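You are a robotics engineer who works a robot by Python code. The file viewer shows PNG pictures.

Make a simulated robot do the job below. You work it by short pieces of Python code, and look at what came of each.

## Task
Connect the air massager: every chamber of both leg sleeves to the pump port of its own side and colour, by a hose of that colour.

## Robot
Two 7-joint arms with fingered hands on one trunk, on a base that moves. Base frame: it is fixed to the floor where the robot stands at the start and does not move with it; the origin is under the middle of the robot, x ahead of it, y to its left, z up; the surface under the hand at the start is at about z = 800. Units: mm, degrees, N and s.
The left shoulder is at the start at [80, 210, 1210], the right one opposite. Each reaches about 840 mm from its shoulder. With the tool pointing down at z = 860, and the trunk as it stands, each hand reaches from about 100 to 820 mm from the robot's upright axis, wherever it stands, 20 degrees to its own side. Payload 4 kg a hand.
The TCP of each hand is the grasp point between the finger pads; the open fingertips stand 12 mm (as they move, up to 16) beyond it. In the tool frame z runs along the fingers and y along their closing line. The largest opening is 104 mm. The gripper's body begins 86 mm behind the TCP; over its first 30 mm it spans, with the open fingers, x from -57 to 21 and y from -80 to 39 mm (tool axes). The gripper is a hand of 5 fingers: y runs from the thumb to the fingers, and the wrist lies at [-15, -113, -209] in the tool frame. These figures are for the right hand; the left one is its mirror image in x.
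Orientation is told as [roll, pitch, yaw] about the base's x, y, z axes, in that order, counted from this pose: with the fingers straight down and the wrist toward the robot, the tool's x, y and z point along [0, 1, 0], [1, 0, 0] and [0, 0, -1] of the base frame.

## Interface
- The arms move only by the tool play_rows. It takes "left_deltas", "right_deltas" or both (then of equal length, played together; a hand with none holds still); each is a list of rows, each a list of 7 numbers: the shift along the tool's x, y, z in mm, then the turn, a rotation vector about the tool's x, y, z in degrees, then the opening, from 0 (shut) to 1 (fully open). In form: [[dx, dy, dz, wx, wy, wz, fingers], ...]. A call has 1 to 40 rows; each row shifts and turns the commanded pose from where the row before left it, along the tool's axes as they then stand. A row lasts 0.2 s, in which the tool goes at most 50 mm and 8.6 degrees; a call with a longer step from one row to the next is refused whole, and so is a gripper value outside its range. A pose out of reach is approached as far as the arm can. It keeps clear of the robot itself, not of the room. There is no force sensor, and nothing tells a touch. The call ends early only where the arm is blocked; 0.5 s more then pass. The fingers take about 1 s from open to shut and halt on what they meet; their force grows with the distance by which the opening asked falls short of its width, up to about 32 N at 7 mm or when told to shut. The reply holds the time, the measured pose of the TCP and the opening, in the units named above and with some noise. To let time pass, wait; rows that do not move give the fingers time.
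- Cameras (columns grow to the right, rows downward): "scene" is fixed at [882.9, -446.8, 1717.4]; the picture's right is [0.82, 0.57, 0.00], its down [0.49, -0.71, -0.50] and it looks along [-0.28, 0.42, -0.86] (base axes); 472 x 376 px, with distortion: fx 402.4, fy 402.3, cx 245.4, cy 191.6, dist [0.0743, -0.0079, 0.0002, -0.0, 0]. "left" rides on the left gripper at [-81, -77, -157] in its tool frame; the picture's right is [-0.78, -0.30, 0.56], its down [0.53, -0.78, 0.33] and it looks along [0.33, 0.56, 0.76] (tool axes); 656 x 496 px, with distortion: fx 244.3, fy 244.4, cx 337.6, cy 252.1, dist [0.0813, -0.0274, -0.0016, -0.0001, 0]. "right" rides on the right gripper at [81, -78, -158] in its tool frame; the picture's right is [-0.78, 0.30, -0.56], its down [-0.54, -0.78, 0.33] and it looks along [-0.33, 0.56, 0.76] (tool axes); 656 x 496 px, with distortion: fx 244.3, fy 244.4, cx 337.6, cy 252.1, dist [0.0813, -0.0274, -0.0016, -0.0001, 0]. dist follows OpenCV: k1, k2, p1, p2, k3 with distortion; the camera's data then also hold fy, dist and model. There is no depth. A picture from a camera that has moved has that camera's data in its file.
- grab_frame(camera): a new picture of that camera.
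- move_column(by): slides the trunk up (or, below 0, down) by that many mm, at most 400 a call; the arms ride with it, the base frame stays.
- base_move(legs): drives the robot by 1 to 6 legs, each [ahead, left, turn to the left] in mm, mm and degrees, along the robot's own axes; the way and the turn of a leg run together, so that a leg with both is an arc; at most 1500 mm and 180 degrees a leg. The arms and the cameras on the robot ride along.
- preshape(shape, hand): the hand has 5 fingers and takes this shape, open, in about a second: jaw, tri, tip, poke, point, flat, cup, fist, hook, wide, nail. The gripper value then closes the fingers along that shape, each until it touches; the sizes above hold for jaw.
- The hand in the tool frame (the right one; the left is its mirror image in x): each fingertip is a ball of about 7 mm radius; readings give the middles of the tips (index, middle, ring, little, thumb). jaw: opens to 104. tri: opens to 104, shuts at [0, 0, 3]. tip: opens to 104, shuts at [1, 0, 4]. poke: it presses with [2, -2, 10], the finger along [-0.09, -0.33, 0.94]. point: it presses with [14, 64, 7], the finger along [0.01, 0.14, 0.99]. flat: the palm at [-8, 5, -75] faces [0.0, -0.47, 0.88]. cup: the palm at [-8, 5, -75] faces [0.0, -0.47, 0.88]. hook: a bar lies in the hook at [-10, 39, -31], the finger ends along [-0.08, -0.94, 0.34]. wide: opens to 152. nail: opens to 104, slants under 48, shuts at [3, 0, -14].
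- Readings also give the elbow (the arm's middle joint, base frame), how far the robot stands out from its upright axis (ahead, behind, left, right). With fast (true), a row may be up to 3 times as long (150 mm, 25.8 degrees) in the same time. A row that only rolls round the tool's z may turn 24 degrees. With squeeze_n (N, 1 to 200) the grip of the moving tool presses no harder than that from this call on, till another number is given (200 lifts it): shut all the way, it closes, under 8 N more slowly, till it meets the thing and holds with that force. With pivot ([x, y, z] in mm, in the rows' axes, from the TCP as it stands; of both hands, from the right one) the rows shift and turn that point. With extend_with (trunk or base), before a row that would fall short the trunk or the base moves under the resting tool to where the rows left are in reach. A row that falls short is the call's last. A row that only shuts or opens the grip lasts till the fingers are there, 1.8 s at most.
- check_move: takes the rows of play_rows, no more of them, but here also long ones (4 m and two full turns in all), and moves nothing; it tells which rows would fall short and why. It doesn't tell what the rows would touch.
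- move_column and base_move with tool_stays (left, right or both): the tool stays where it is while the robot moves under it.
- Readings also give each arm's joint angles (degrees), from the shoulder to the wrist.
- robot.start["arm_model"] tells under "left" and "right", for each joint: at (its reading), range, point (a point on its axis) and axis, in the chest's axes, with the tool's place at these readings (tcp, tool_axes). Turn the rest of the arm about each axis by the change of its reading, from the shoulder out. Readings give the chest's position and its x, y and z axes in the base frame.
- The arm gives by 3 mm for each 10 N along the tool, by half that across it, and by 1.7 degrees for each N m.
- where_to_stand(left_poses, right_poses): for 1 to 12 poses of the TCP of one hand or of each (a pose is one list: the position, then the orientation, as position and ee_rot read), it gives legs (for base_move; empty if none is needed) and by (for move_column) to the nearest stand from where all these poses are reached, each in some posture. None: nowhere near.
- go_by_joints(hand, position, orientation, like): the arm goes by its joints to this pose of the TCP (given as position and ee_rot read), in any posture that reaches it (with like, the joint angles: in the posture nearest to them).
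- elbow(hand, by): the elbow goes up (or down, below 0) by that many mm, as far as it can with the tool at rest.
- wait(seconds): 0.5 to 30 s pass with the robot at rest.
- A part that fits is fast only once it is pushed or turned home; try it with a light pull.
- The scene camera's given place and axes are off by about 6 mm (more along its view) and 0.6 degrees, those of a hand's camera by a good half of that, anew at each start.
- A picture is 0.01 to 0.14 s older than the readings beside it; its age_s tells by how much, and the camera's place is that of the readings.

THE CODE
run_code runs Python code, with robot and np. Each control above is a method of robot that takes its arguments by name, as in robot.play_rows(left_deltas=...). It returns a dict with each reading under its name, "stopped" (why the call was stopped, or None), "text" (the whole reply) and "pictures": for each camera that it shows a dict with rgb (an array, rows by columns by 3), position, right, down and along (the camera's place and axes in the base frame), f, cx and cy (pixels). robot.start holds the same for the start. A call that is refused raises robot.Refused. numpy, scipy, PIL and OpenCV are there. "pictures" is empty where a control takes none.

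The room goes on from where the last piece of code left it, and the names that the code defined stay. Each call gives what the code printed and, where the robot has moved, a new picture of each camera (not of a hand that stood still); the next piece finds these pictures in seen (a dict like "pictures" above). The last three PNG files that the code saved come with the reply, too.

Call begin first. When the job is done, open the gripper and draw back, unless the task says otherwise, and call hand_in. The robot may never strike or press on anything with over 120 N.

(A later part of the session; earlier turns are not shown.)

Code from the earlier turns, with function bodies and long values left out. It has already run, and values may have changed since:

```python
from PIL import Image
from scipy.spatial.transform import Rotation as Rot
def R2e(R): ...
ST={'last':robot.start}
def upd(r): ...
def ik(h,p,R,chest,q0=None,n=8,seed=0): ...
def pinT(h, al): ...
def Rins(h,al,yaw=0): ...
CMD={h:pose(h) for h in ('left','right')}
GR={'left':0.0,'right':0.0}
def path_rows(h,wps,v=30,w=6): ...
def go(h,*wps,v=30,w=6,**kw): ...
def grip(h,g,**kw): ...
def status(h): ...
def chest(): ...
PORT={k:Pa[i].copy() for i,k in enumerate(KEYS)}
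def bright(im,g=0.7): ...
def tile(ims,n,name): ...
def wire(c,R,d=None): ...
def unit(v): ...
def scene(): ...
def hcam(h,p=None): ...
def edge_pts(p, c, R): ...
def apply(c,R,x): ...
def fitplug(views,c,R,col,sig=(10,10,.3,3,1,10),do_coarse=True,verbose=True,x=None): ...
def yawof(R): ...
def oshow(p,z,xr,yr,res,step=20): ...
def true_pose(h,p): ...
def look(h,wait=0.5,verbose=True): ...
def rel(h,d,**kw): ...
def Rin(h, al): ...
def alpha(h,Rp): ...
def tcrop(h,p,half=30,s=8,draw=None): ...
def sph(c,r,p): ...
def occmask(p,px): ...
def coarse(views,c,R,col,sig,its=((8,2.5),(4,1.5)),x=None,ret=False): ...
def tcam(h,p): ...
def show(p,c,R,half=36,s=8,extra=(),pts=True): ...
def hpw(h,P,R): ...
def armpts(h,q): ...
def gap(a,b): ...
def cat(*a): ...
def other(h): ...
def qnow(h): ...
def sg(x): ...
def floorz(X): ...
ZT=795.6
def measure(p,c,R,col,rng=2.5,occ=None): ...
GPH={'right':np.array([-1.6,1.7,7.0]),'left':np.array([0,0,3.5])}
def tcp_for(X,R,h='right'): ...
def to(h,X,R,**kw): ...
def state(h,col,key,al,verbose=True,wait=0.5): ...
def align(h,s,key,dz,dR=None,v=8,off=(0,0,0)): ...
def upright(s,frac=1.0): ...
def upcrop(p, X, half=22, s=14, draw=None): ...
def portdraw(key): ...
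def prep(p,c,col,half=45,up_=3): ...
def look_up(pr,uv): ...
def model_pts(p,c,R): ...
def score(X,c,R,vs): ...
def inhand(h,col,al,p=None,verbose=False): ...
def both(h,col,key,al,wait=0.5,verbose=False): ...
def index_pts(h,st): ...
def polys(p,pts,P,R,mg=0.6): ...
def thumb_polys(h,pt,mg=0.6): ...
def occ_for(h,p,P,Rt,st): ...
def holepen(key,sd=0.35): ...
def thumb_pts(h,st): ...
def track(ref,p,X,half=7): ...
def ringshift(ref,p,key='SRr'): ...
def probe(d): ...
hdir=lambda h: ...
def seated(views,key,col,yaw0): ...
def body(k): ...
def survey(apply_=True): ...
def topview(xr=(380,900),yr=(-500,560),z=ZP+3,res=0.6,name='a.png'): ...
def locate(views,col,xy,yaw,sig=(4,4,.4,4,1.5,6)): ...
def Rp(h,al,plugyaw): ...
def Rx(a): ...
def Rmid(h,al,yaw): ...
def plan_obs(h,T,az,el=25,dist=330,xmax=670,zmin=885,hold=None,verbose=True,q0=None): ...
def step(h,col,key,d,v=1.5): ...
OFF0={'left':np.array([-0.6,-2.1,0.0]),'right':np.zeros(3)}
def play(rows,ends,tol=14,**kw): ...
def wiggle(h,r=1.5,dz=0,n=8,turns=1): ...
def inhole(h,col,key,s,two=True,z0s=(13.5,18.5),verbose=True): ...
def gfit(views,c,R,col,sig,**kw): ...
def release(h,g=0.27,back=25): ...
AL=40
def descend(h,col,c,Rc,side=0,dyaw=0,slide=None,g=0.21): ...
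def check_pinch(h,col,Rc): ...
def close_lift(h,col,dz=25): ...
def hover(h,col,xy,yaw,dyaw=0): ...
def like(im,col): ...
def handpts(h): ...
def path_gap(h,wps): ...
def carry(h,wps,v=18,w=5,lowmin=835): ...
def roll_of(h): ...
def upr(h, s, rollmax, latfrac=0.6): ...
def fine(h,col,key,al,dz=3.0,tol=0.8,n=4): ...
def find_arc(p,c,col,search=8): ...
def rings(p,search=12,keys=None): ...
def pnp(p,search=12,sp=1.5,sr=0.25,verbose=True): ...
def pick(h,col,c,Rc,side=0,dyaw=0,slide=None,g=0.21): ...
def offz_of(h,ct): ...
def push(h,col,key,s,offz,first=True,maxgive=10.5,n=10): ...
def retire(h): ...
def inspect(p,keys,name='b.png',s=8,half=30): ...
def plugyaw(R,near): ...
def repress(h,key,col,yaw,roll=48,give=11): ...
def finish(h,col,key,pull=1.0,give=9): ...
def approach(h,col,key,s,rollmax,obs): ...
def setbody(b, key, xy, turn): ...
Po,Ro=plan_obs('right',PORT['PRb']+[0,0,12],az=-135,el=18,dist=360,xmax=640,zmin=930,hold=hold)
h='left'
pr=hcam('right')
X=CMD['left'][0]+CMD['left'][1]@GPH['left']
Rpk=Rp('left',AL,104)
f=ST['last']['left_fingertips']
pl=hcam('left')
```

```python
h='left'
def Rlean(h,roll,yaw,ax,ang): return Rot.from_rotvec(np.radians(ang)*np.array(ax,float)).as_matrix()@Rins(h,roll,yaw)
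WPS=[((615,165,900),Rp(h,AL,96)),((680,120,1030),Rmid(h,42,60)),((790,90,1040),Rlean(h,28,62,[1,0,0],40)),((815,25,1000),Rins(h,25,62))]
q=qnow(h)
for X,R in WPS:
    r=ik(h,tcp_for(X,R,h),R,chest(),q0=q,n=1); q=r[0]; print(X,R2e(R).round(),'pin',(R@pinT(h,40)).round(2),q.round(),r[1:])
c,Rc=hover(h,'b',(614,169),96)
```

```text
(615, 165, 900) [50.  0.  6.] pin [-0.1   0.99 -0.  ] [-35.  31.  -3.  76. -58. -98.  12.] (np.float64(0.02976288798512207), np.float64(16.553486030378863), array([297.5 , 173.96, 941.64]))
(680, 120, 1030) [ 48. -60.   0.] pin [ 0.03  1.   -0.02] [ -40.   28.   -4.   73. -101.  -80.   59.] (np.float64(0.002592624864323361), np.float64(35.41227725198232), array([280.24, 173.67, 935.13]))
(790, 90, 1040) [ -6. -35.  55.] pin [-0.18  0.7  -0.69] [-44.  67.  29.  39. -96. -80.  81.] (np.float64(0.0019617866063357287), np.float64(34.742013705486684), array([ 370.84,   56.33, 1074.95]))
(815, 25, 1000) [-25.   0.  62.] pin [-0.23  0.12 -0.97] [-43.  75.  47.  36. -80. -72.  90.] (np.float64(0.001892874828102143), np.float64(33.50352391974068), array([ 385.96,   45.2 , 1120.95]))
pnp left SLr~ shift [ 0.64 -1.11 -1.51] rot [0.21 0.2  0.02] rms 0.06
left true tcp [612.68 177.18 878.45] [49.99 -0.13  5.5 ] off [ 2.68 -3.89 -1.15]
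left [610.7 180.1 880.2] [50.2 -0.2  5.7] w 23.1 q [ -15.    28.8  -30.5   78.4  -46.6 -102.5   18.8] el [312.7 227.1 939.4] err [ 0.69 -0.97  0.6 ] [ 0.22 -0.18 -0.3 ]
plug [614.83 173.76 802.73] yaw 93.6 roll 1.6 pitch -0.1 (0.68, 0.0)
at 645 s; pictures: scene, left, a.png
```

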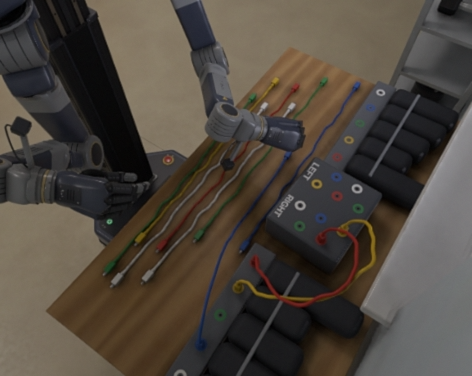

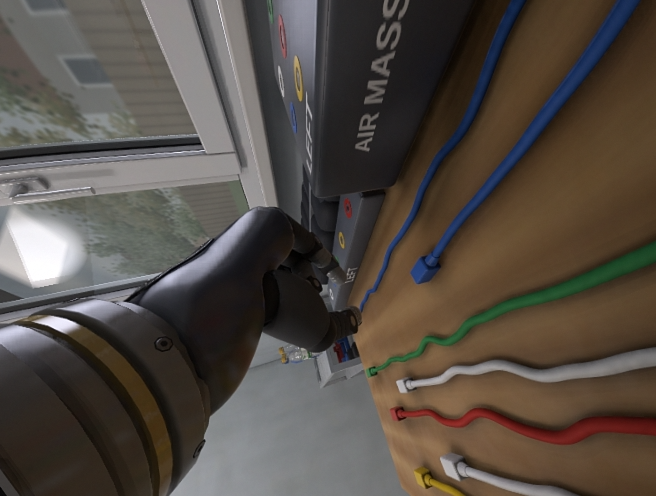

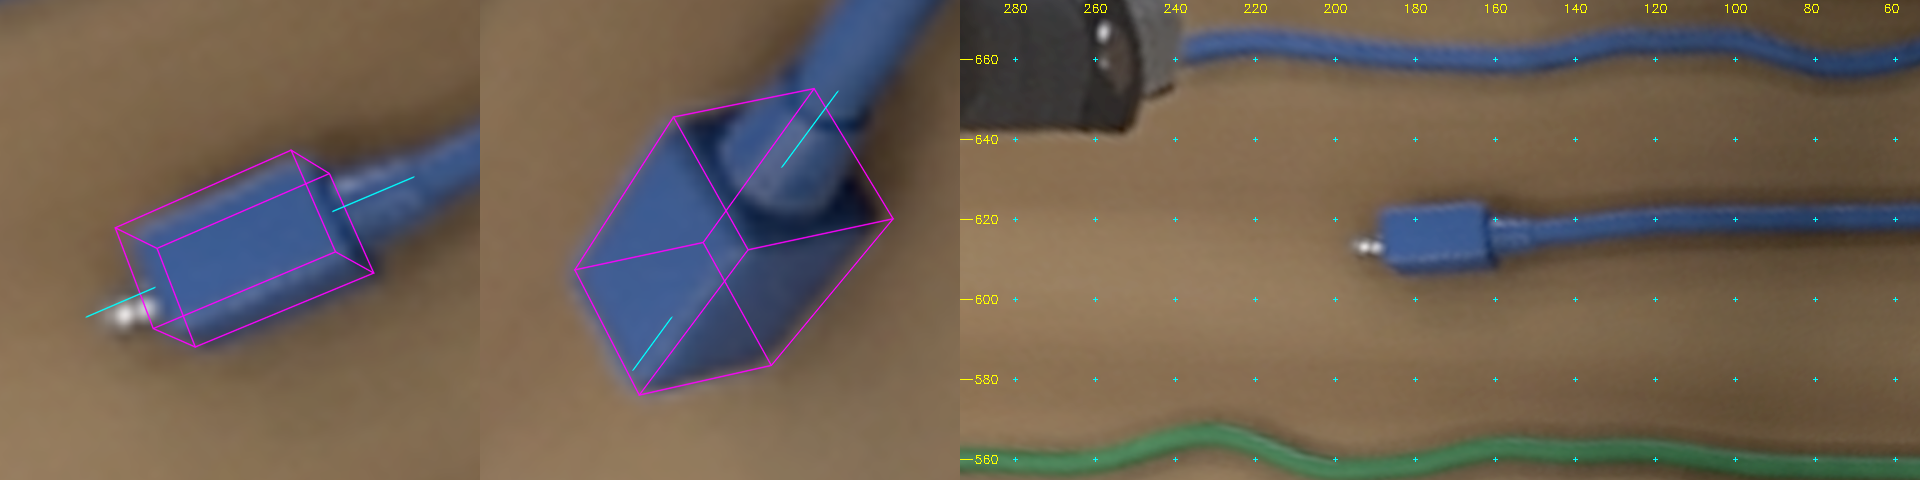

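```python
al=pick(h,'b',c,Rc); status(h)
WPS[0]=(WPS[0][0],CMD[h][1])
carry(h,WPS,v=20,w=6)
f=ST['last']['left_fingertips']; print(f[0],f[4])
pr=hcam('right'); Image.fromarray(bright(pr['rgb'])).save('b.png')
```

```text
plug from pinch (along, across, up) [ 2.15 -0.76 -2.42] (0.68, 0.0) err [ 0.84 -0.24  2.39] [ 0.02 -0.3  -0.27]
plug from pinch (along, across, up) [ 2.35 -0.71 -2.62] (0.68, 0.0) err [ 0.86 -0.54  2.01] [ 0.01 -0.2  -0.27]
held [-2.05  0.08  0.04] [41.95 -3.46] (0.51, 0.0) [-0.8, 12.3, 3.8] [-0.3, -11.6, 2.7]
left [613.6 169.7 834. ] [50.1 -0.2  3.4] w 9.2 q [-16.1  26.5 -30.9  72.4 -46.3 -96.4  24.6] el [304.6 228.1 932.6] err [ 1.66 -1.44  1.71] [ 0.11 -0.19 -0.17]
path gap, low 108 853
left [ 815.8   23.2 1007.4] [-25.4   0.   62.1] w 9.9 q [-29.6  70.1  -1.6  36.2 -36.7 -84.2  97.5] el [ 427.5  114.8 1091.9] err [ 2.36 -1.95  2.89] [-0.19 -0.35  0.1 ]
[-0.8, 11.0, 2.1] [-0.9, -12.0, 2.9]
at 661 s; pictures: scene, left, a.png, b.png
```

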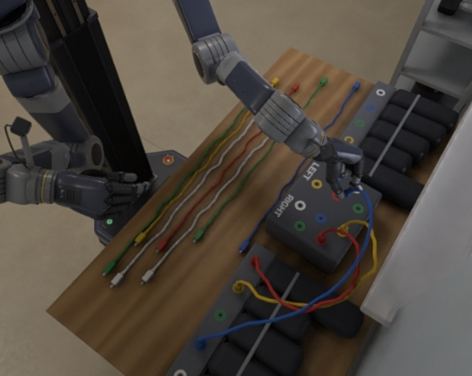

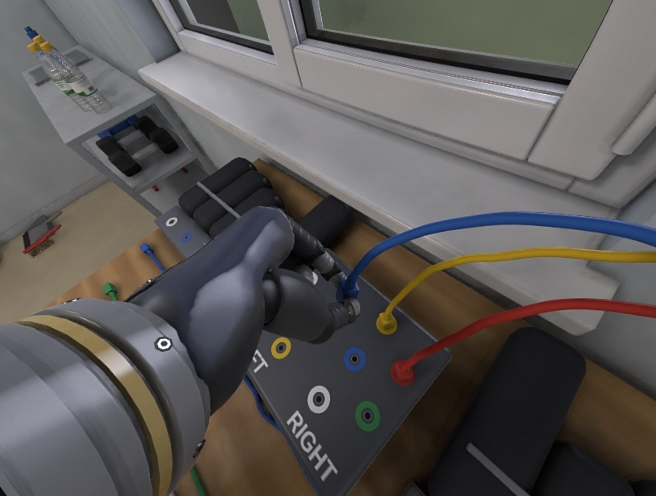

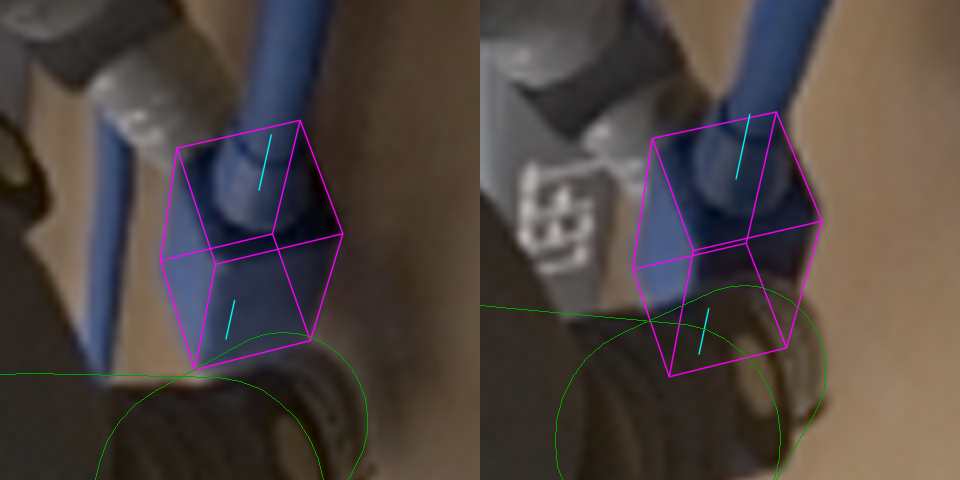

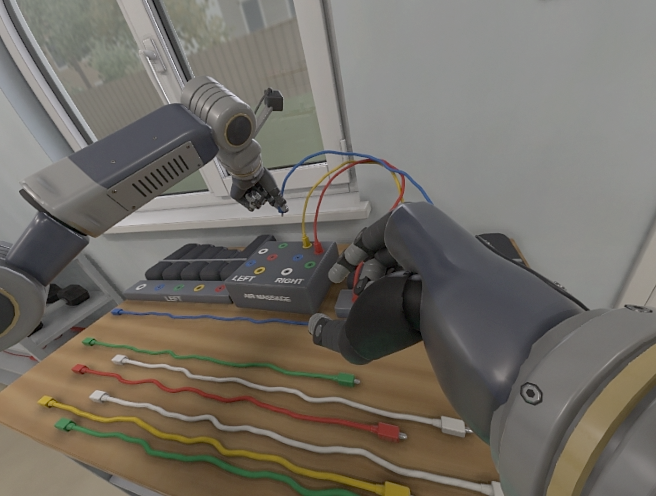

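```python
def go2(h,W,obs,v=15,w=5,vo=35):
    o=other(h); r1,e1=path_rows(h,W,v,w); r2,e2=path_rows(o,obs,vo,7); return play({h:r1,o:r2},{h:e1,o:e2})
def approach2(h,col,key,s,rollmax):
    align(h,s,key,14,upr(h,s,rollmax),v=10); s=state(h,col,key,s['al'],verbose=False); ST['ct']=s['ct']; ST['oz']=offz_of(h,s['ct'])
    s=fine(h,col,key,s['al']); status(h); print('offz',ST['oz'],offz_of(h,s['ct']),'roll',roll_of(h)); tile(s['imgs'],3,'a.png'); return s
Rh=Rins(h,43,62)
go2(h,[(tcp_for(PORT['PRb']+[0,2,55],Rh,h),Rh)],[(Po,Ro)])
s=state(h,'b','PRb',al+3)
print(ST['last']['left_fingertips'][4])
if np.linalg.norm(s['d'][:2])<15 and 30<s['al']<56: s=approach2(h,'b','PRb',s,46)
else: Image.fromarray(s['img']).save('a.png')
```

```text
pnp left PRg PRw SLy SLg SLb SLw PLg~ PRy~ PRr~ SLr~ shift [-1.41 -0.96  0.29] rot [-0.16 -0.15  0.01] rms 0.04
left true tcp [789.26   6.41 939.55] [-42.94  -0.12  62.04] off [-0.38 -2.39  0.33]
in hand [-1.15  0.57  5.34] [43.64  3.97] n [] | tip-port [ 1.63  0.35 33.41] axis [ 0.02  0.07 -1.  ] | err [-0.05 -0.69  2.47] [ 0.04 -0.14 -0.  ]
[1.1, -12.7, 2.4]
in hand [-1.58  0.6   5.13] [44.5   2.52] n [] | tip-port [ 0.84  1.18 14.34] axis [-0.01  0.01 -1.  ] | err [ 0.25 -0.06  1.36] [ 0.14 -0.06  0.11]
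in hand [-1.57  0.61  5.18] [44.48  2.2 ] n [] | tip-port [ 0.85  1.03 14.4 ] axis [-0.02  0.01 -1.  ] | err [ 0.25 -0.06  1.46] [ 0.14 -0.06  0.11]
in hand [-2.16  0.6   4.57] [41.81  4.33] n [] | tip-port [ 0.47 -1.04  6.86] axis [ 0.04  0.02 -1.  ] | err [ 0.4  -2.04  1.66] [ 0.14 -0.06  0.11]
in hand [-2.81  0.62  4.48] [42.95  2.94] n [] | tip-port [0.03 0.1  3.07] axis [ 0.01  0.01 -1.  ] | err [ 1.27 -0.68  0.42] [ 0.14 -0.06  0.11]
left [788.2   8.9 907.5] [-43.7   2.3  62.1] w 9.8 q [-31.1  44.9  -3.3  55.1 -40.6 -67.7 117. ] el [357.8 153.2 982.4] err [ 1.27 -0.68  0.42] [ 0.14 -0.06  0.11]
offz 1.196002370345096 2.5088056095952203 roll 43.70767193490139
at 669 s; pictures: scene, right, left, a.png
```

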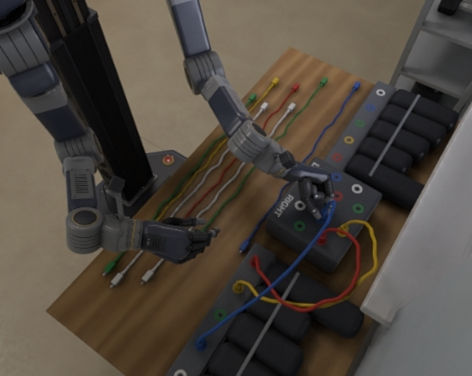

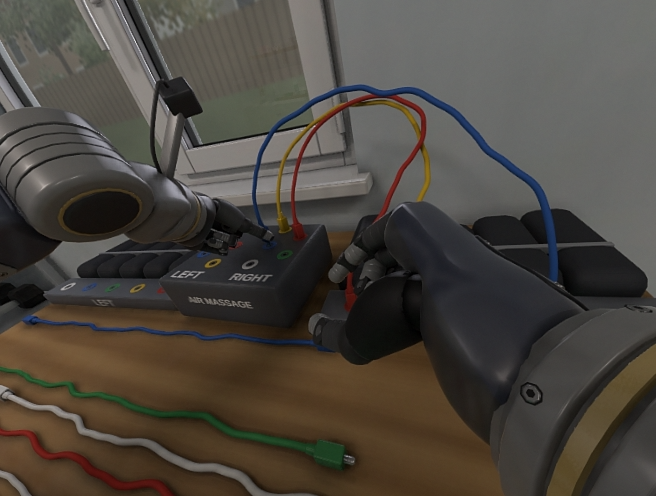

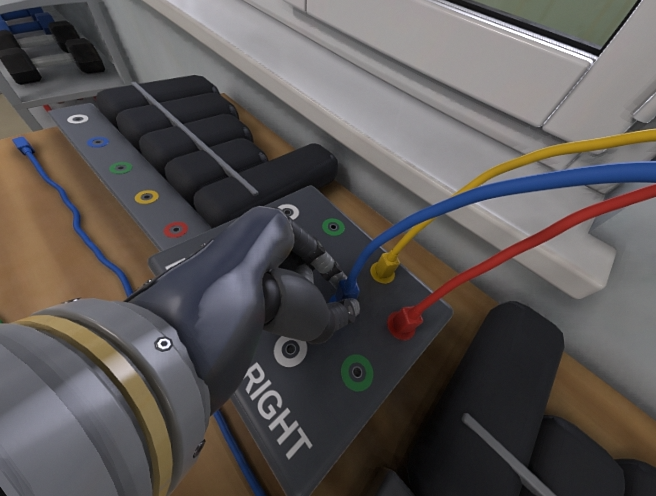

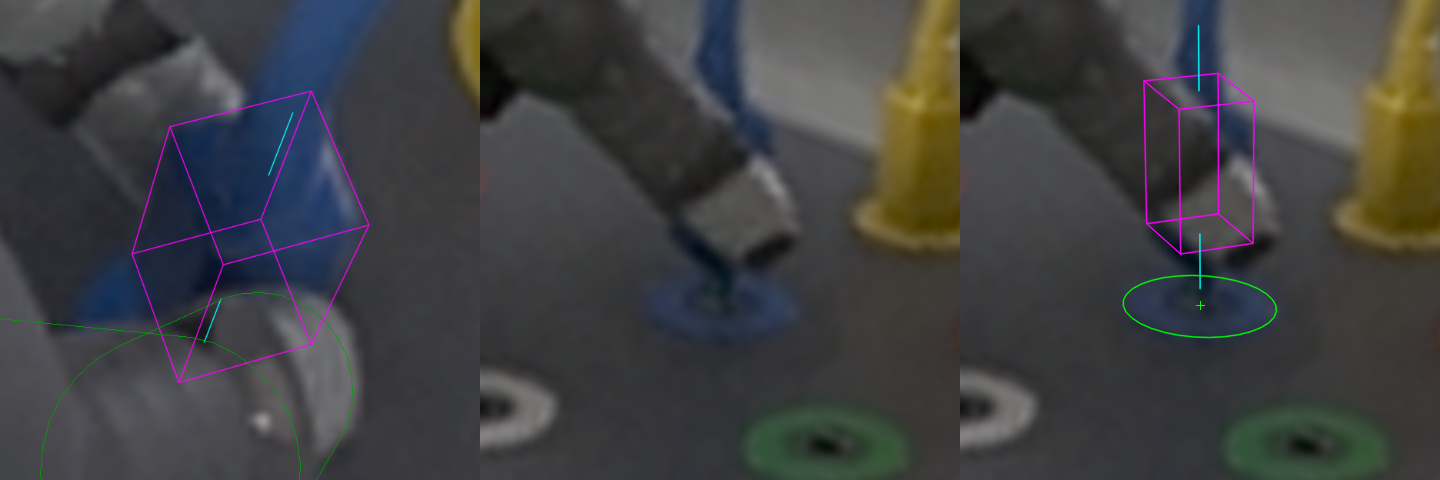

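```python
s=push(h,'b','PRb',s,ST['oz'],first=True); status(h)
```

```text
in hole: gap 7.1 centre [0.9  0.15] in hand [-1.1   1.96  7.16] cands [(0.376, 7.1), (0.376, 6.6)]
   pinch-port [-2.31  0.35 20.23] give [ 0.08 -0.55  2.22]
   depth by hand: gap 8.9
in hole: gap 6.2 centre [0.78 0.39] in hand [-1.59  2.17  6.8 ] cands [(0.372, 6.2), (0.372, 6.1)]
   pinch-port [-2.64  0.44 18.76] give [ 0.36 -0.36  4.23]
   depth by hand: gap 7.5
in hole: gap 10.6 centre [-0.83 -0.52] in hand [-4.72  0.41  2.01] cands [(0.402, 10.6), (0.379, 4.3)]
   pinch-port [-2.55  0.38 17.47] give [ 0.98 -0.13  6.43]
   depth by hand: gap 6.2
in hole: gap 10.0 centre [-0.99 -0.28] in hand [-5.13  0.38  1.66] cands [(0.384, 10.0), (0.376, 4.1)]
   pinch-port [-2.73  0.64 16.32] give [ 0.21 -0.22  8.77]
   depth by hand: gap 5.0
in hole: gap 7.0 centre [-1.1  -0.69] in hand [-5.05  0.33  1.39] cands [(0.383, 7.0), (0.379, 5.6)]
   pinch-port [-2.61  0.15 13.14] give [-0.37 -0.92  7.33]
   depth by hand: gap 1.8
in hole: gap 6.3 centre [-1.09 -0.52] in hand [-4.75  0.38  1.68] cands [(0.386, 6.3), (0.382, 4.7)]
   pinch-port [-2.6   0.28 12.87] give [-1.13 -1.26 10.22]
   depth by hand: gap 1.6
  wiggle
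in hole: gap 6.7 centre [-1.41 -0.75] in hand [-4.86 -0.27  1.05] cands [(0.384, 6.7), (0.381, 5.6)]
   pinch-port [-2.31  0.45 12.78] give [-1.59 -1.46  8.13]
   depth by hand: gap 1.5
in hole: gap 5.7 centre [-1.02 -0.82] in hand [-4.6  -0.07  1.68] cands [(0.382, 5.7), (0.379, 4.4)]
   pinch-port [-2.2   0.34 12.38] give [-1.51 -1.57 10.09]
   depth by hand: gap 1.1
stalled
left [787.3   8.7 896.7] [-44.7   2.1  61.7] w 8.5 q [-30.9  44.2  -3.6  53.3 -41.6 -64.9 119.4] el [353.1 152.3 982.9] err [-1.24 -1.85 10.65] [-0.16 -1.04 -0.25]
at 682 s; pictures: scene, left, a.png
```

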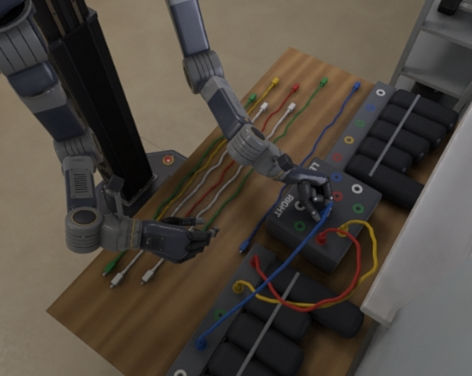

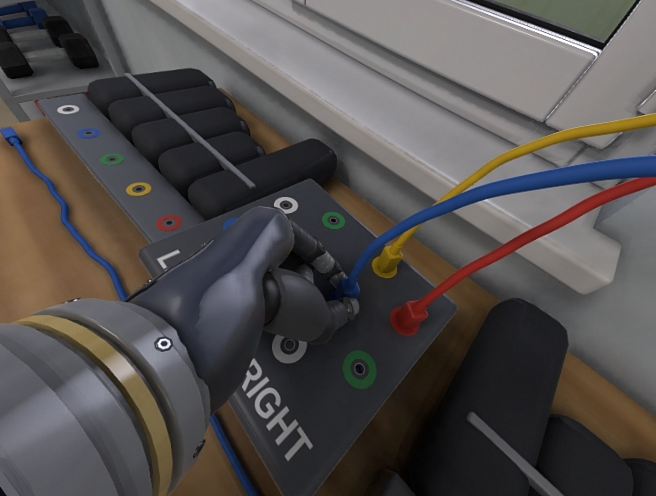

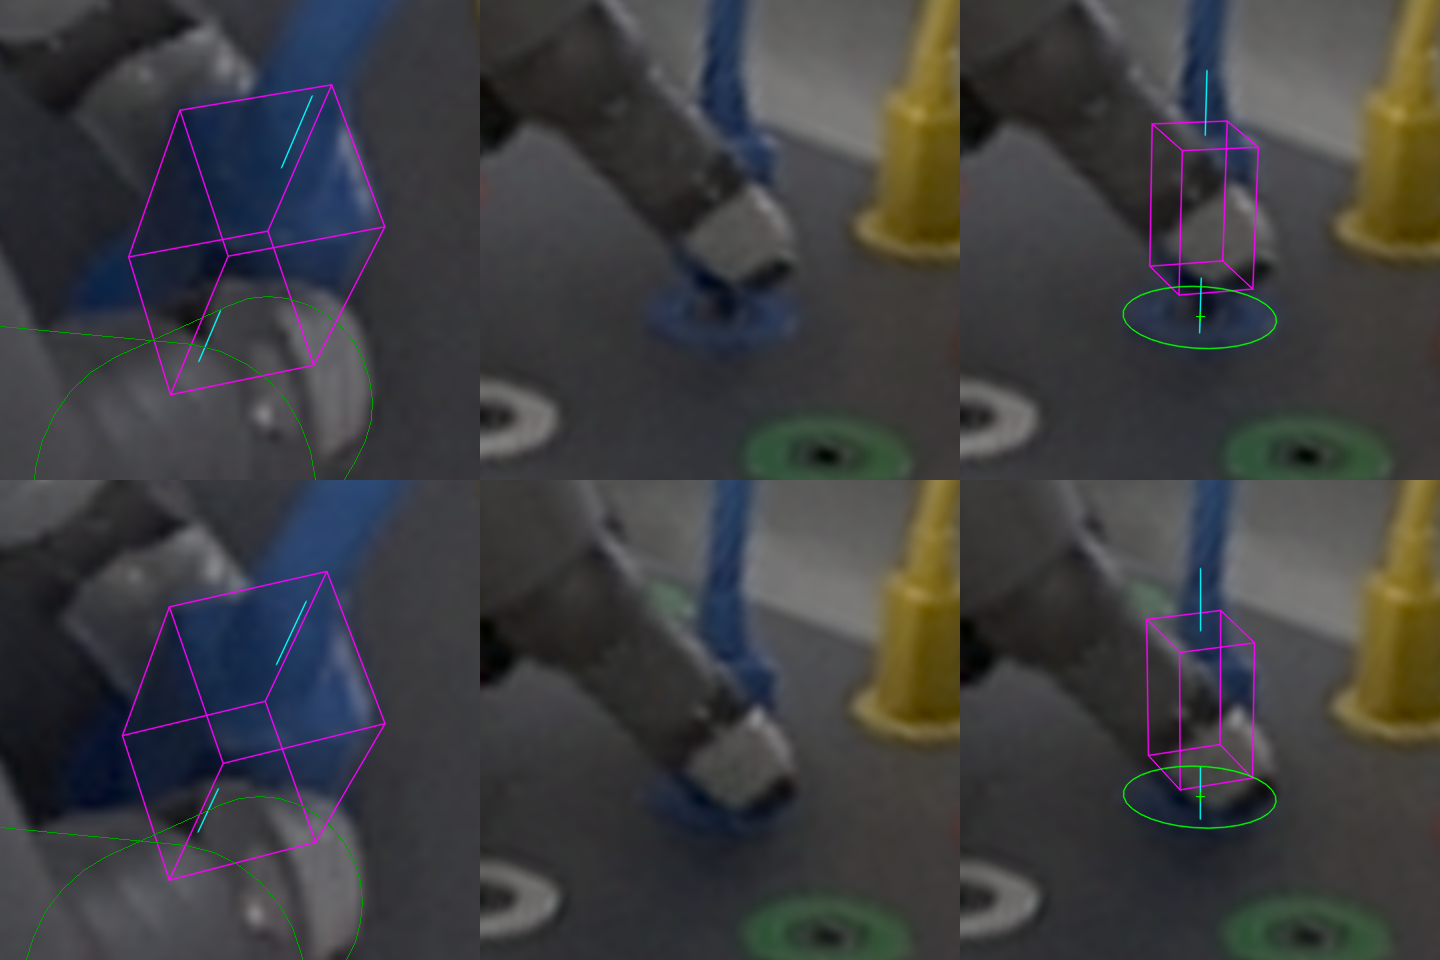

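```python
rel(h,[-0.8,-0.8,0],v=2)
finish(h,'b','PRb'); status(h)
```

```text
press 12.3/10.0  pull 15.0/0.7  press 12.4/9.1 (pinch height/give)
pnp left PLw PLg PRg SLy SLg SLb SLw PLr~ PRy~ PRr~ PRb~ PRw~ shift [-1.03 -0.5   0.47] rot [-0.04 -0.1   0.08] rms 0.05
left true tcp [728.66  43.86 953.11] [-43.73   2.24  61.97] off [ 1.18 -1.49 -1.04]
pnp right PLw PRg PRw PLr~ PLb~ PLy~ PRy~ PRr~ PRb~ shift [-0.26 -2.59 -0.87] rot [ 0.02  0.1  -0.04] rms 0.11
right true tcp [ 607.55 -178.77  943.41] [ 54.3  -18.31  -6.77] off [-3.34 -3.3  -2.15]
PRb gap 0.0 centre [-0.03 -0.1 ] axis [ 0.01  0.02 -1.  ] score 0.45
left [729.6  43.5 953.2] [-43.9   2.3  61.9] w 27.9 q [-31.2  35.4  -2.6  79.9 -38.5 -79.  106.7] el [320.2 171.6 954.4] err [ 2.13 -1.85 -0.95] [ 0.04 -0.24 -0.08]
at 694 s; pictures: scene, left, b.png
```

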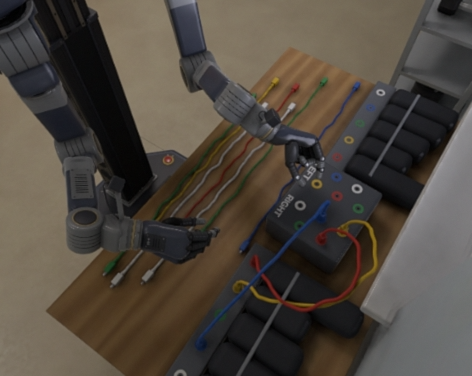

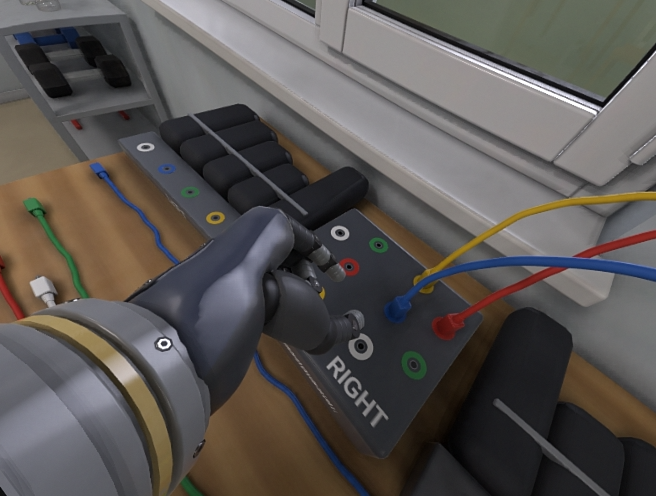

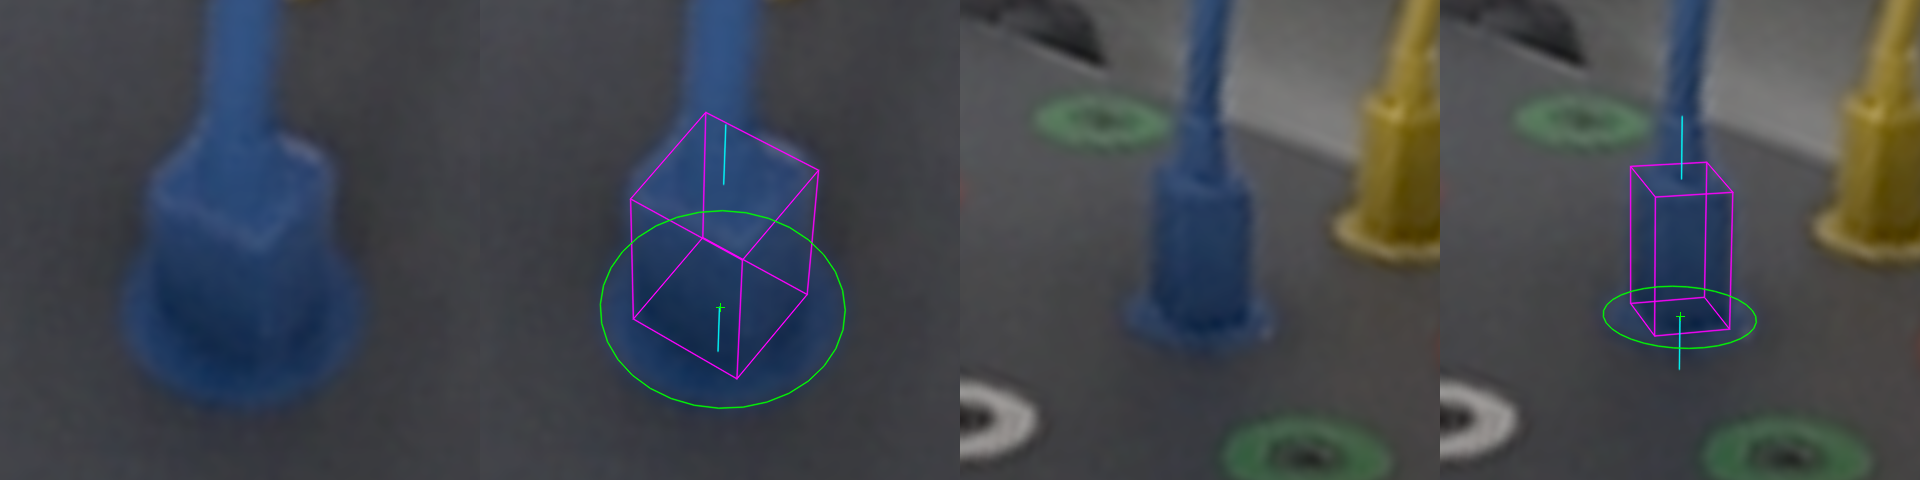

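```python
retire('left')
W=[([560,-200,1040],Rins('right',40,-10))]; print(path_gap('right',W)); go('right',*W,v=30)
h='left'
c,Rc=hover(h,'g',(563,473),90)
```

```text
left [ 592.1  209.3 1021.7] [-38.1  -0.3   5. ] w 27.9 q [   5.2   27.3   14.8  114.    34.  -103.4   17.2] el [307.8 257.  937.4] err [ 2.1 -2.7  1.7] [-0.07 -0.31 -0.  ]
(369, 950)
pnp left SLg SLw SLb~ shift [ 0.27 -1.75 -1.4 ] rot [0.33 0.14 0.11] rms 0.07
left true tcp [563.72 479.87 878.05] [49.9  -0.18 -0.37] off [ 3.14 -4.08 -1.92]
left [562.5 482.5 880.1] [50.2 -0.3  0. ] w 20.4 q [ 21.    3.1  -3.9 106.  -29.  -56.7 -30.4] el [185.1 250.4 910.6] err [ 1.92 -1.44  0.12] [ 0.2 -0.3  0. ]
plug [562.63 473.66 802.42] yaw 89.4 roll -0.9 pitch 0.2 (0.72, 0.0)
at 703 s; pictures: scene, right, left, a.png
```

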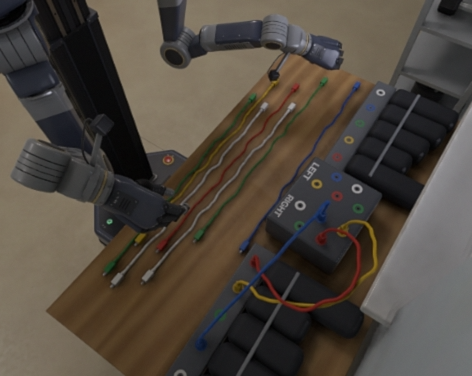

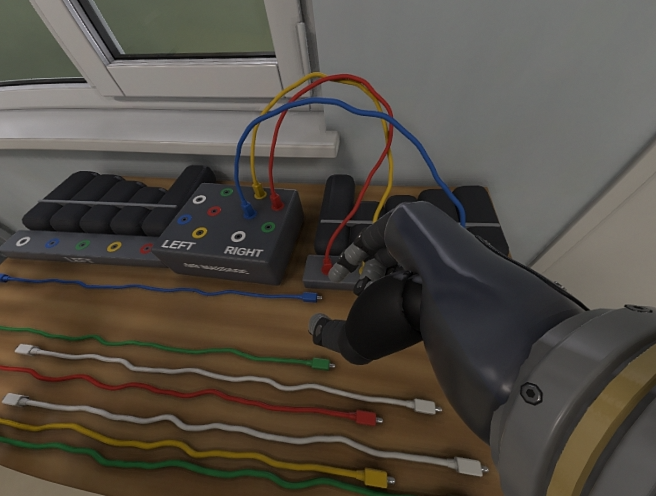

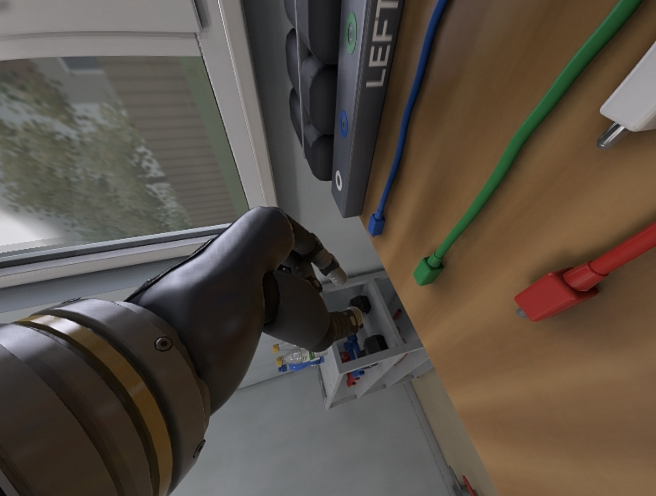

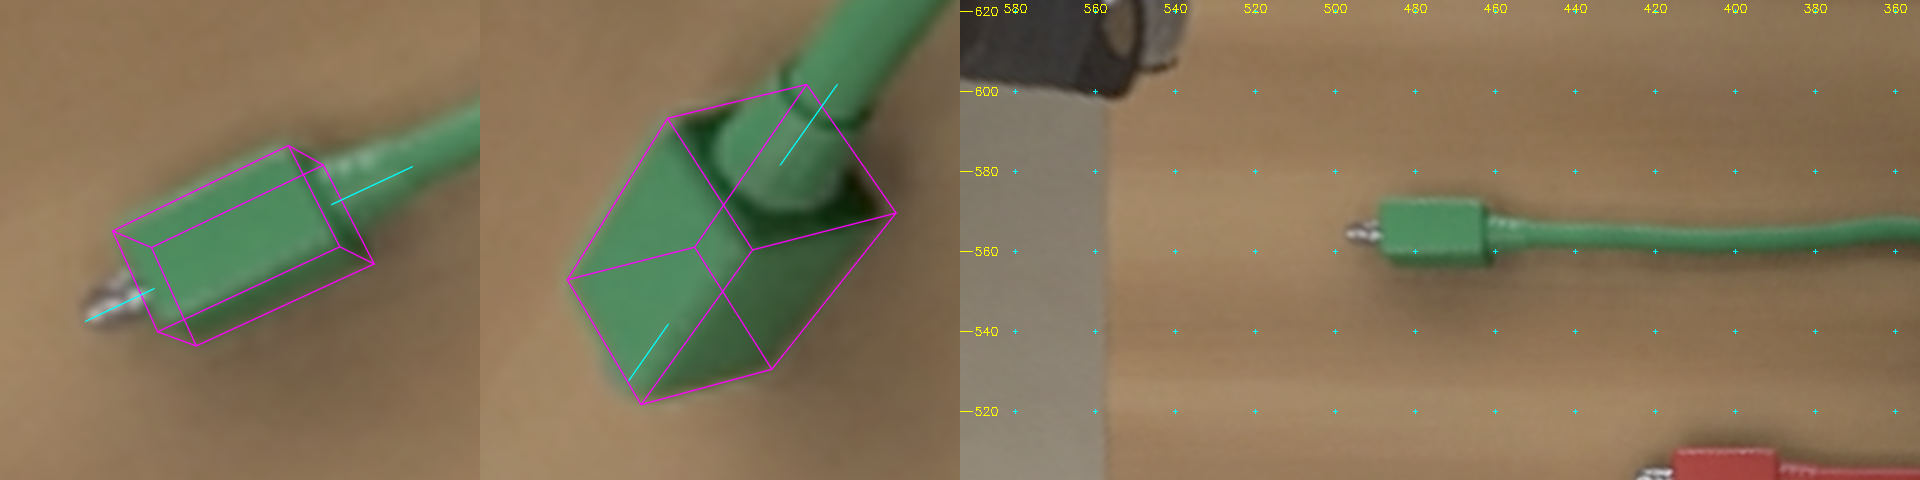

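```python
key='SLg'; col='g'; yaw=80
Rh=Rins(h,48,yaw); hold=(tcp_for(PORT[key]+[0,0,20],Rh,h),Rh)
Po,Ro=plan_obs('right',PORT[key]+[0,0,12],az=-122,el=26,dist=380,xmax=640,zmin=955,hold=hold)
al=pick(h,col,c,Rc); status(h)
carry(h,[((c[0]+5,c[1]-5,880),CMD[h][1]),((650,430,1000),Rmid(h,42,yaw)),((722,363,915),Rins(h,al+4,yaw))],v=22,w=6)
s=state(h,col,key,al+4); print(ST['last'][h+'_fingertips'][4]); Image.fromarray(s['img']).save('b.png'); print(path_gap('right',[(Po,Ro)]))
```

```text
obs right [607. 149. 972.] [ 59. -27.  -3.] q [-13.   7. -16.  98.  32. -23.  21.] cost 10.1 dist 459 az -131 el 30 gap 72 low 954
plug from pinch (along, across, up) [ 3.54 -1.1  -2.66] (0.67, 0.0) err [ 3.28 -1.46  1.11] [ 0.3  -0.4   0.21]
plug from pinch (along, across, up) [ 2.87 -0.64 -2.58] (0.67, 0.1) err [ 3.47 -1.36  2.07] [ 0.1  -0.4   0.11]
held [-3.13  0.11  0.45] [40.95 -4.3 ] (0.45, 0.1) [-4.2, 12.5, 4.3] [-0.2, -10.0, 3.4]
left [562.7 470.7 832.5] [50.  -0.2 -0.6] w 8.7 q [ 19.5  -0.7  -4.5 100.1 -34.3 -49.3 -22.8] el [162.8 245.3 910.6] err [ 3.87 -0.56 -0.33] [-0.   -0.2   0.01]
path gap, low 372 853
left [721.5 361.7 918.7] [-45.1   0.2  79.8] w 8.8 q [  6.3  21.1  -2.6  91.7 -28.7 -65.1  92.8] el [271.1 263.3 923.6] err [ 2.46 -1.21 -0.05] [-0.22 -0.11 -0.2 ]
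pnp left SLy~ shift [-1.38 -0.89 -0.48] rot [-0.19 -0.09  0.07] rms 0.04
left true tcp [721.31 361.12 918.21] [-44.87   0.17  79.8 ] off [ 2.26 -1.79 -0.54]
in hand [-4.11  0.61  7.57] [28.84  4.12] n [] | tip-port [ 2.98 -2.29 68.09] axis [ 0.28  0.02 -0.96] | err [ 2.36 -1.41  0.25] [-0.12 -0.13 -0.2 ]
[-2.5, -10.4, 3.8]
(101, 955)
at 720 s; pictures: scene, left, a.png, b.png
```

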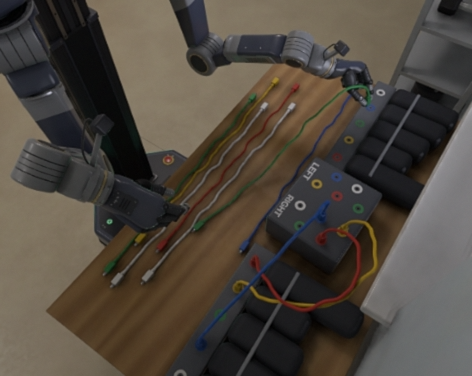

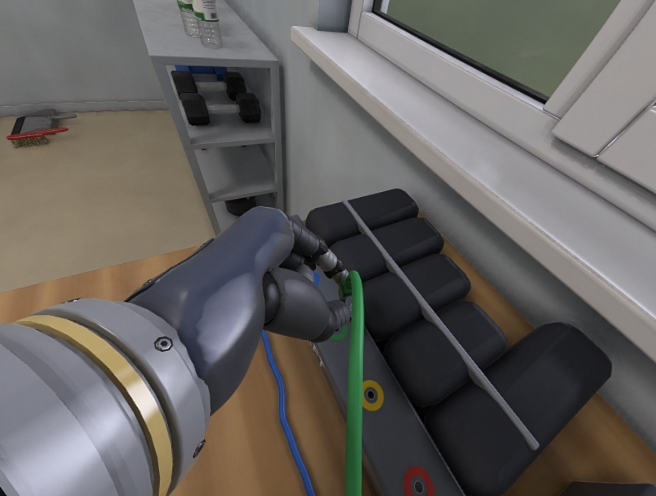

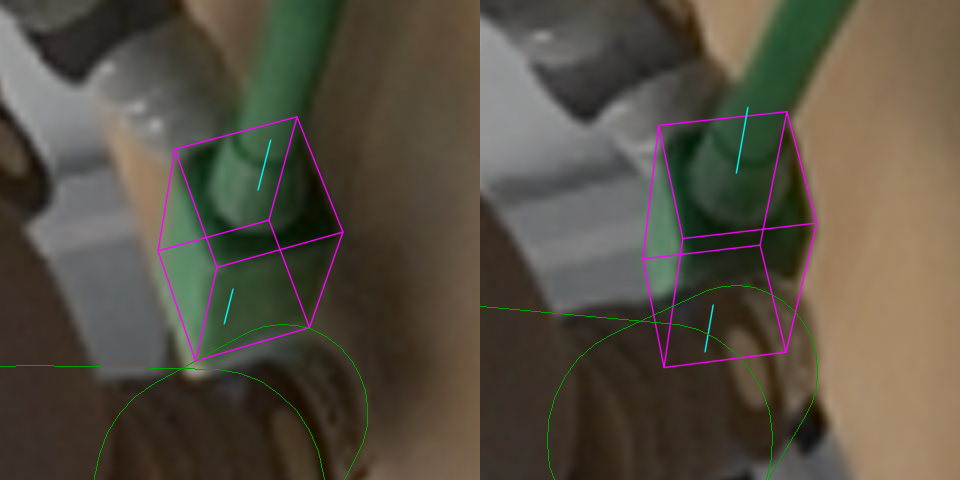

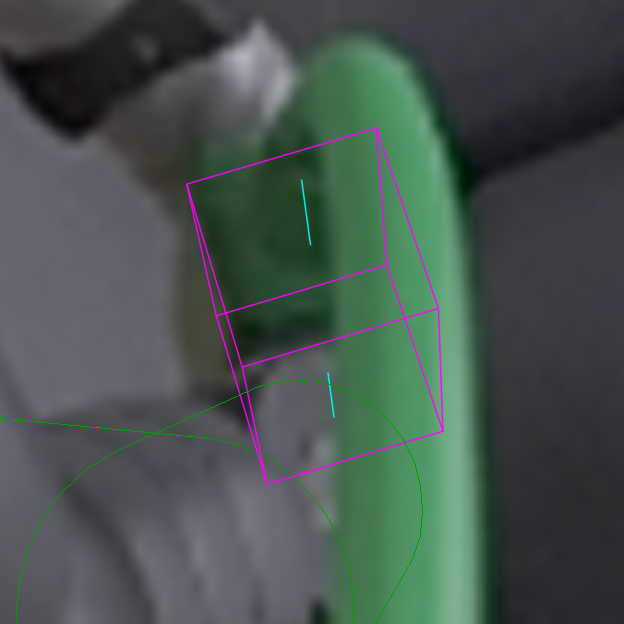

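```python
yaw=68; Rh=Rins(h,43,yaw)
go2(h,[(tcp_for(PORT[key]+[-3,2,50],Rh,h),Rh)],[(Po,Ro)],v=8)
s=both(h,col,key,42,verbose=True); print(ST['last'][h+'_fingertips'][4])
X=s['cw']; tile([s['imgs'][0],upcrop(s['po'],X,24,10),upcrop(s['po'],X,24,10,wire(s['cw'],s['Rw'])+portdraw(key))],3,'a.png')
```

```text
pnp left SLr~ SLy~ shift [-0.65 -0.03 -0.67] rot [-0.06 -0.11 -0.03] rms 0.07
left true tcp [729.5  365.   879.91] [-43.2   -0.03  68.16] off [ 2.3  -0.46  0.18]
in hand [-3.21  0.65  6.64] [39.22  1.43] n [] | tip-port [ 4.82  0.02 28.75] axis [ 0.07 -0.   -1.  ] | err [2.2  0.24 1.37] [-0.2  -0.24  0.2 ]
pnp right SLg PRr~ PRg~ SLy~ SLb~ shift [-0.66 -0.78 -0.74] rot [-0.03  0.23  0.06] rms 0.24
right true tcp [603.98 150.34 969.04] [ 59.1  -26.9   -3.13] off [-2.95  1.07 -2.98]
[-1.1, -11.8, 3.2]
at 724 s; pictures: scene, right, left, a.png
```

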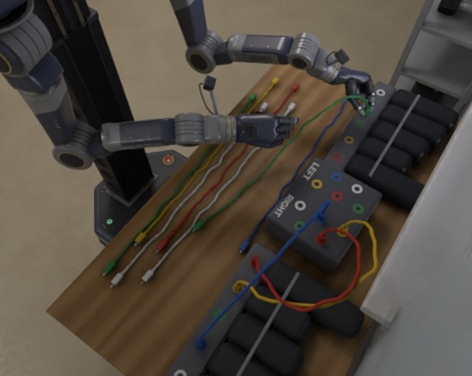

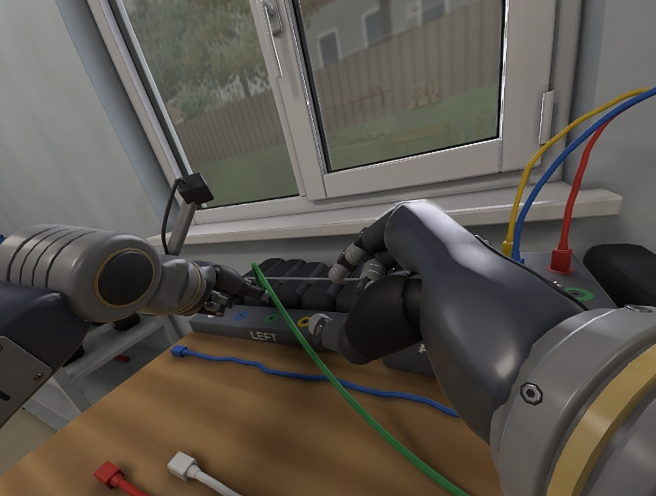

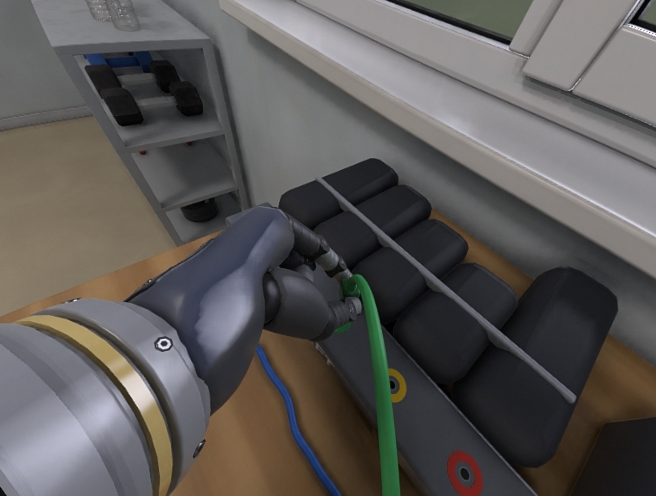

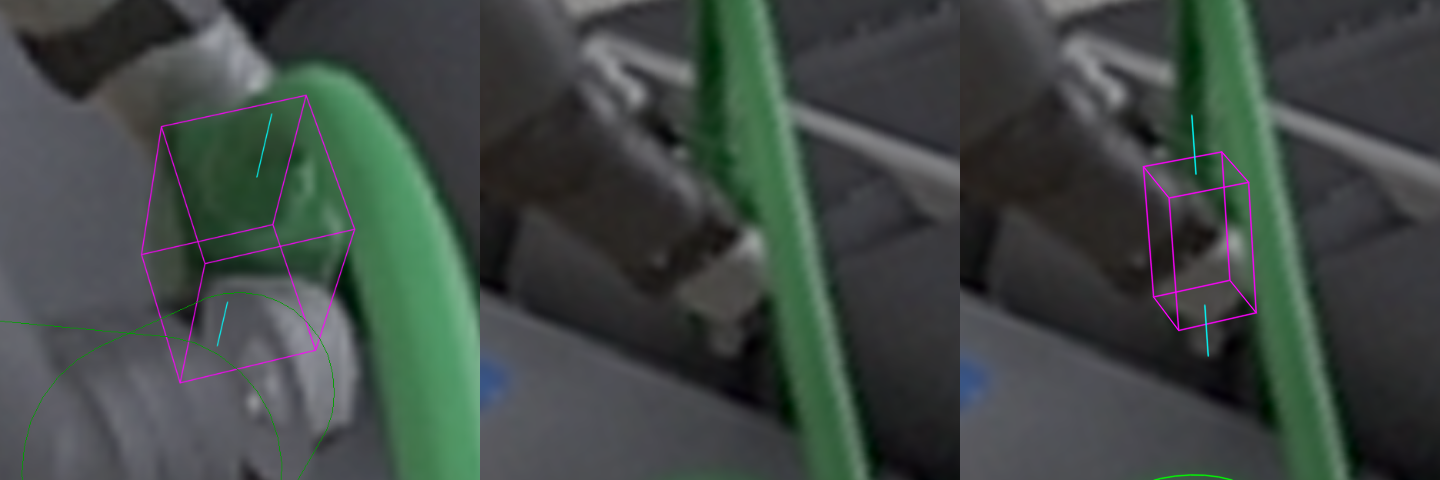

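```python
s=approach2(h,col,key,s,56); print(ST['last'][h+'_fingertips'][4])
```

```text
in hand [-3.38  0.62  6.43] [30.89  0.78] n [] | tip-port [ 3.01 -2.81 15.23] axis [ 0.14 -0.06 -0.99] | err [ 3.43 -1.14  1.68] [-0.19 -0.43 -0.42]
in hand [-2.7   0.54  7.78] [26.38  4.54] n [] | tip-port [ 5.44 -2.27 14.18] axis [ 0.23 -0.03 -0.97] | err [ 3.43 -1.14  1.68] [-0.19 -0.43 -0.32]
in hand [0.05 0.65 4.2 ] [33.89 -1.46] n [] | tip-port [-7.93 -0.7   6.1 ] axis [ 0.07 -0.07 -0.99] | err [ 2.97 -1.61  0.66] [-0.19 -0.43 -0.32]
in hand [-1.83  0.63  4.95] [28.77  6.09] n [] | tip-port [5.24 1.37 3.57] axis [ 0.21  0.01 -0.98] | err [ 3.04 -2.01  2.06] [-0.1  -0.47 -0.32]
in hand [-0.12  0.64  3.08] [42.88 -0.38] n [] | tip-port [-8.49  1.37  2.53] axis [-0.07  0.   -1.  ] | err [ 2.58 -0.94  0.73] [-0.19 -0.43 -0.42]
in hand [-2.19  0.62  5.14] [46.38 -2.95] n [] | tip-port [ 0.53 -2.05  3.16] axis [-0.14 -0.02 -0.99] | err [ 2.39 -2.77  0.86] [-0.19 -0.43 -0.42]
left [732.3 362.6 854.5] [-39.5   0.9  67.6] w 8.1 q [ 11.3  20.5  -2.2  82.8 -16.4 -54.5  76.4] el [269.  270.5 920.4] err [ 2.39 -2.77  0.86] [-0.19 -0.43 -0.42]
offz 1.16501519203611 1.4166824993198603 roll 39.029970528146904
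[-1.4, -8.5, 1.7]
at 739 s; pictures: scene, left, a.png
```

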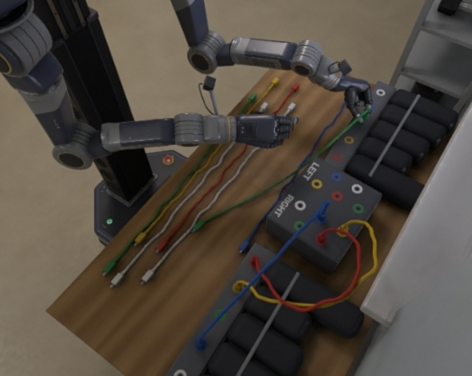

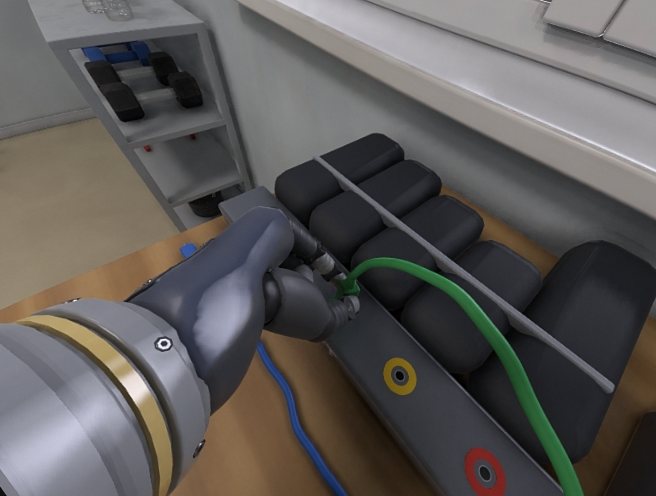

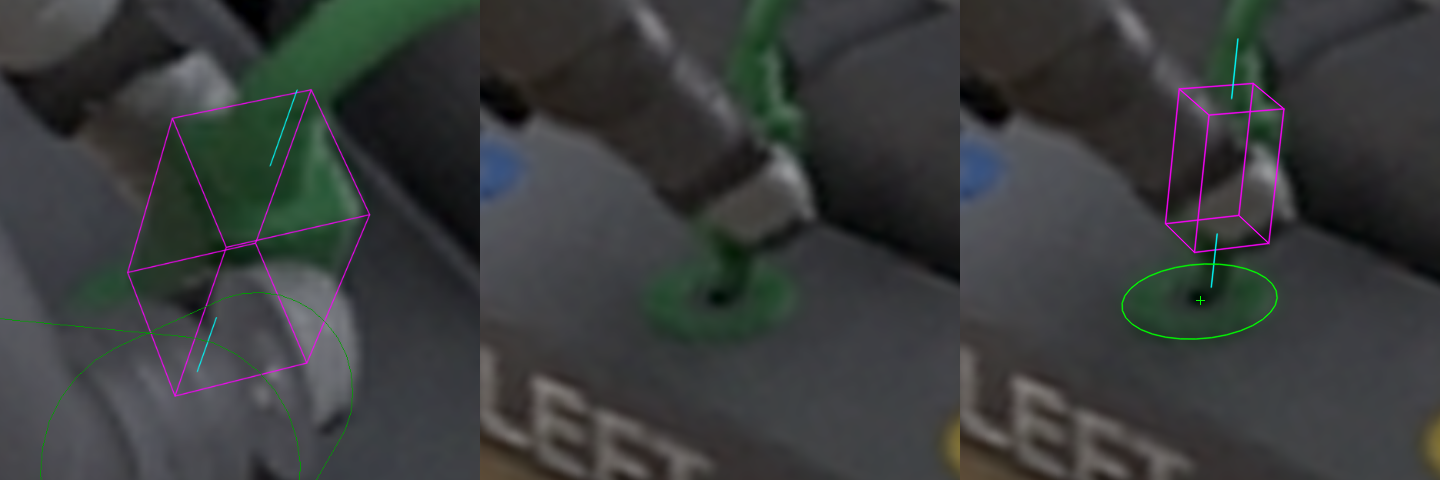

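```python
align(h,s,key,4,upr(h,s,56),v=4); s=both(h,col,key,s['al'])
if np.linalg.norm(s['d'][:2])>0.9: align(h,s,key,3,v=2); s=both(h,col,key,s['al'])
OFF0[h]=s['P']-CMD[h][0]; ST['oz']=offz_of(h,s['ct']); print(ST['oz']); tile(s['imgs'],3,'a.png'); status(h)
```

```text
in hand [-1.52  0.6   5.65] [47.56 -0.85] n [] | tip-port [-0.93  2.13  2.4 ] axis [-0.02  0.02 -1.  ] | err [ 2.03 -0.34  0.55] [-0.01 -0.05 -0.06]
in hand [-0.87  0.61  4.91] [49.32  1.33] n [] | tip-port [-0.6   1.51  3.01] axis [-0.04  0.07 -1.  ] | err [ 2.29 -0.91  1.15] [-0.01 -0.05 -0.06]
0.9162377737642197
left [729.4 364.6 855.8] [-46.1  -1.4  68. ] w 8.7 q [ 11.6  15.8  -1.5  84.2 -17.4 -44.8  79.8] el [245.9 263.8 916.3] err [ 2.29 -0.91  1.15] [-0.01 -0.05 -0.06]
at 747 s; pictures: scene, left, a.png
```

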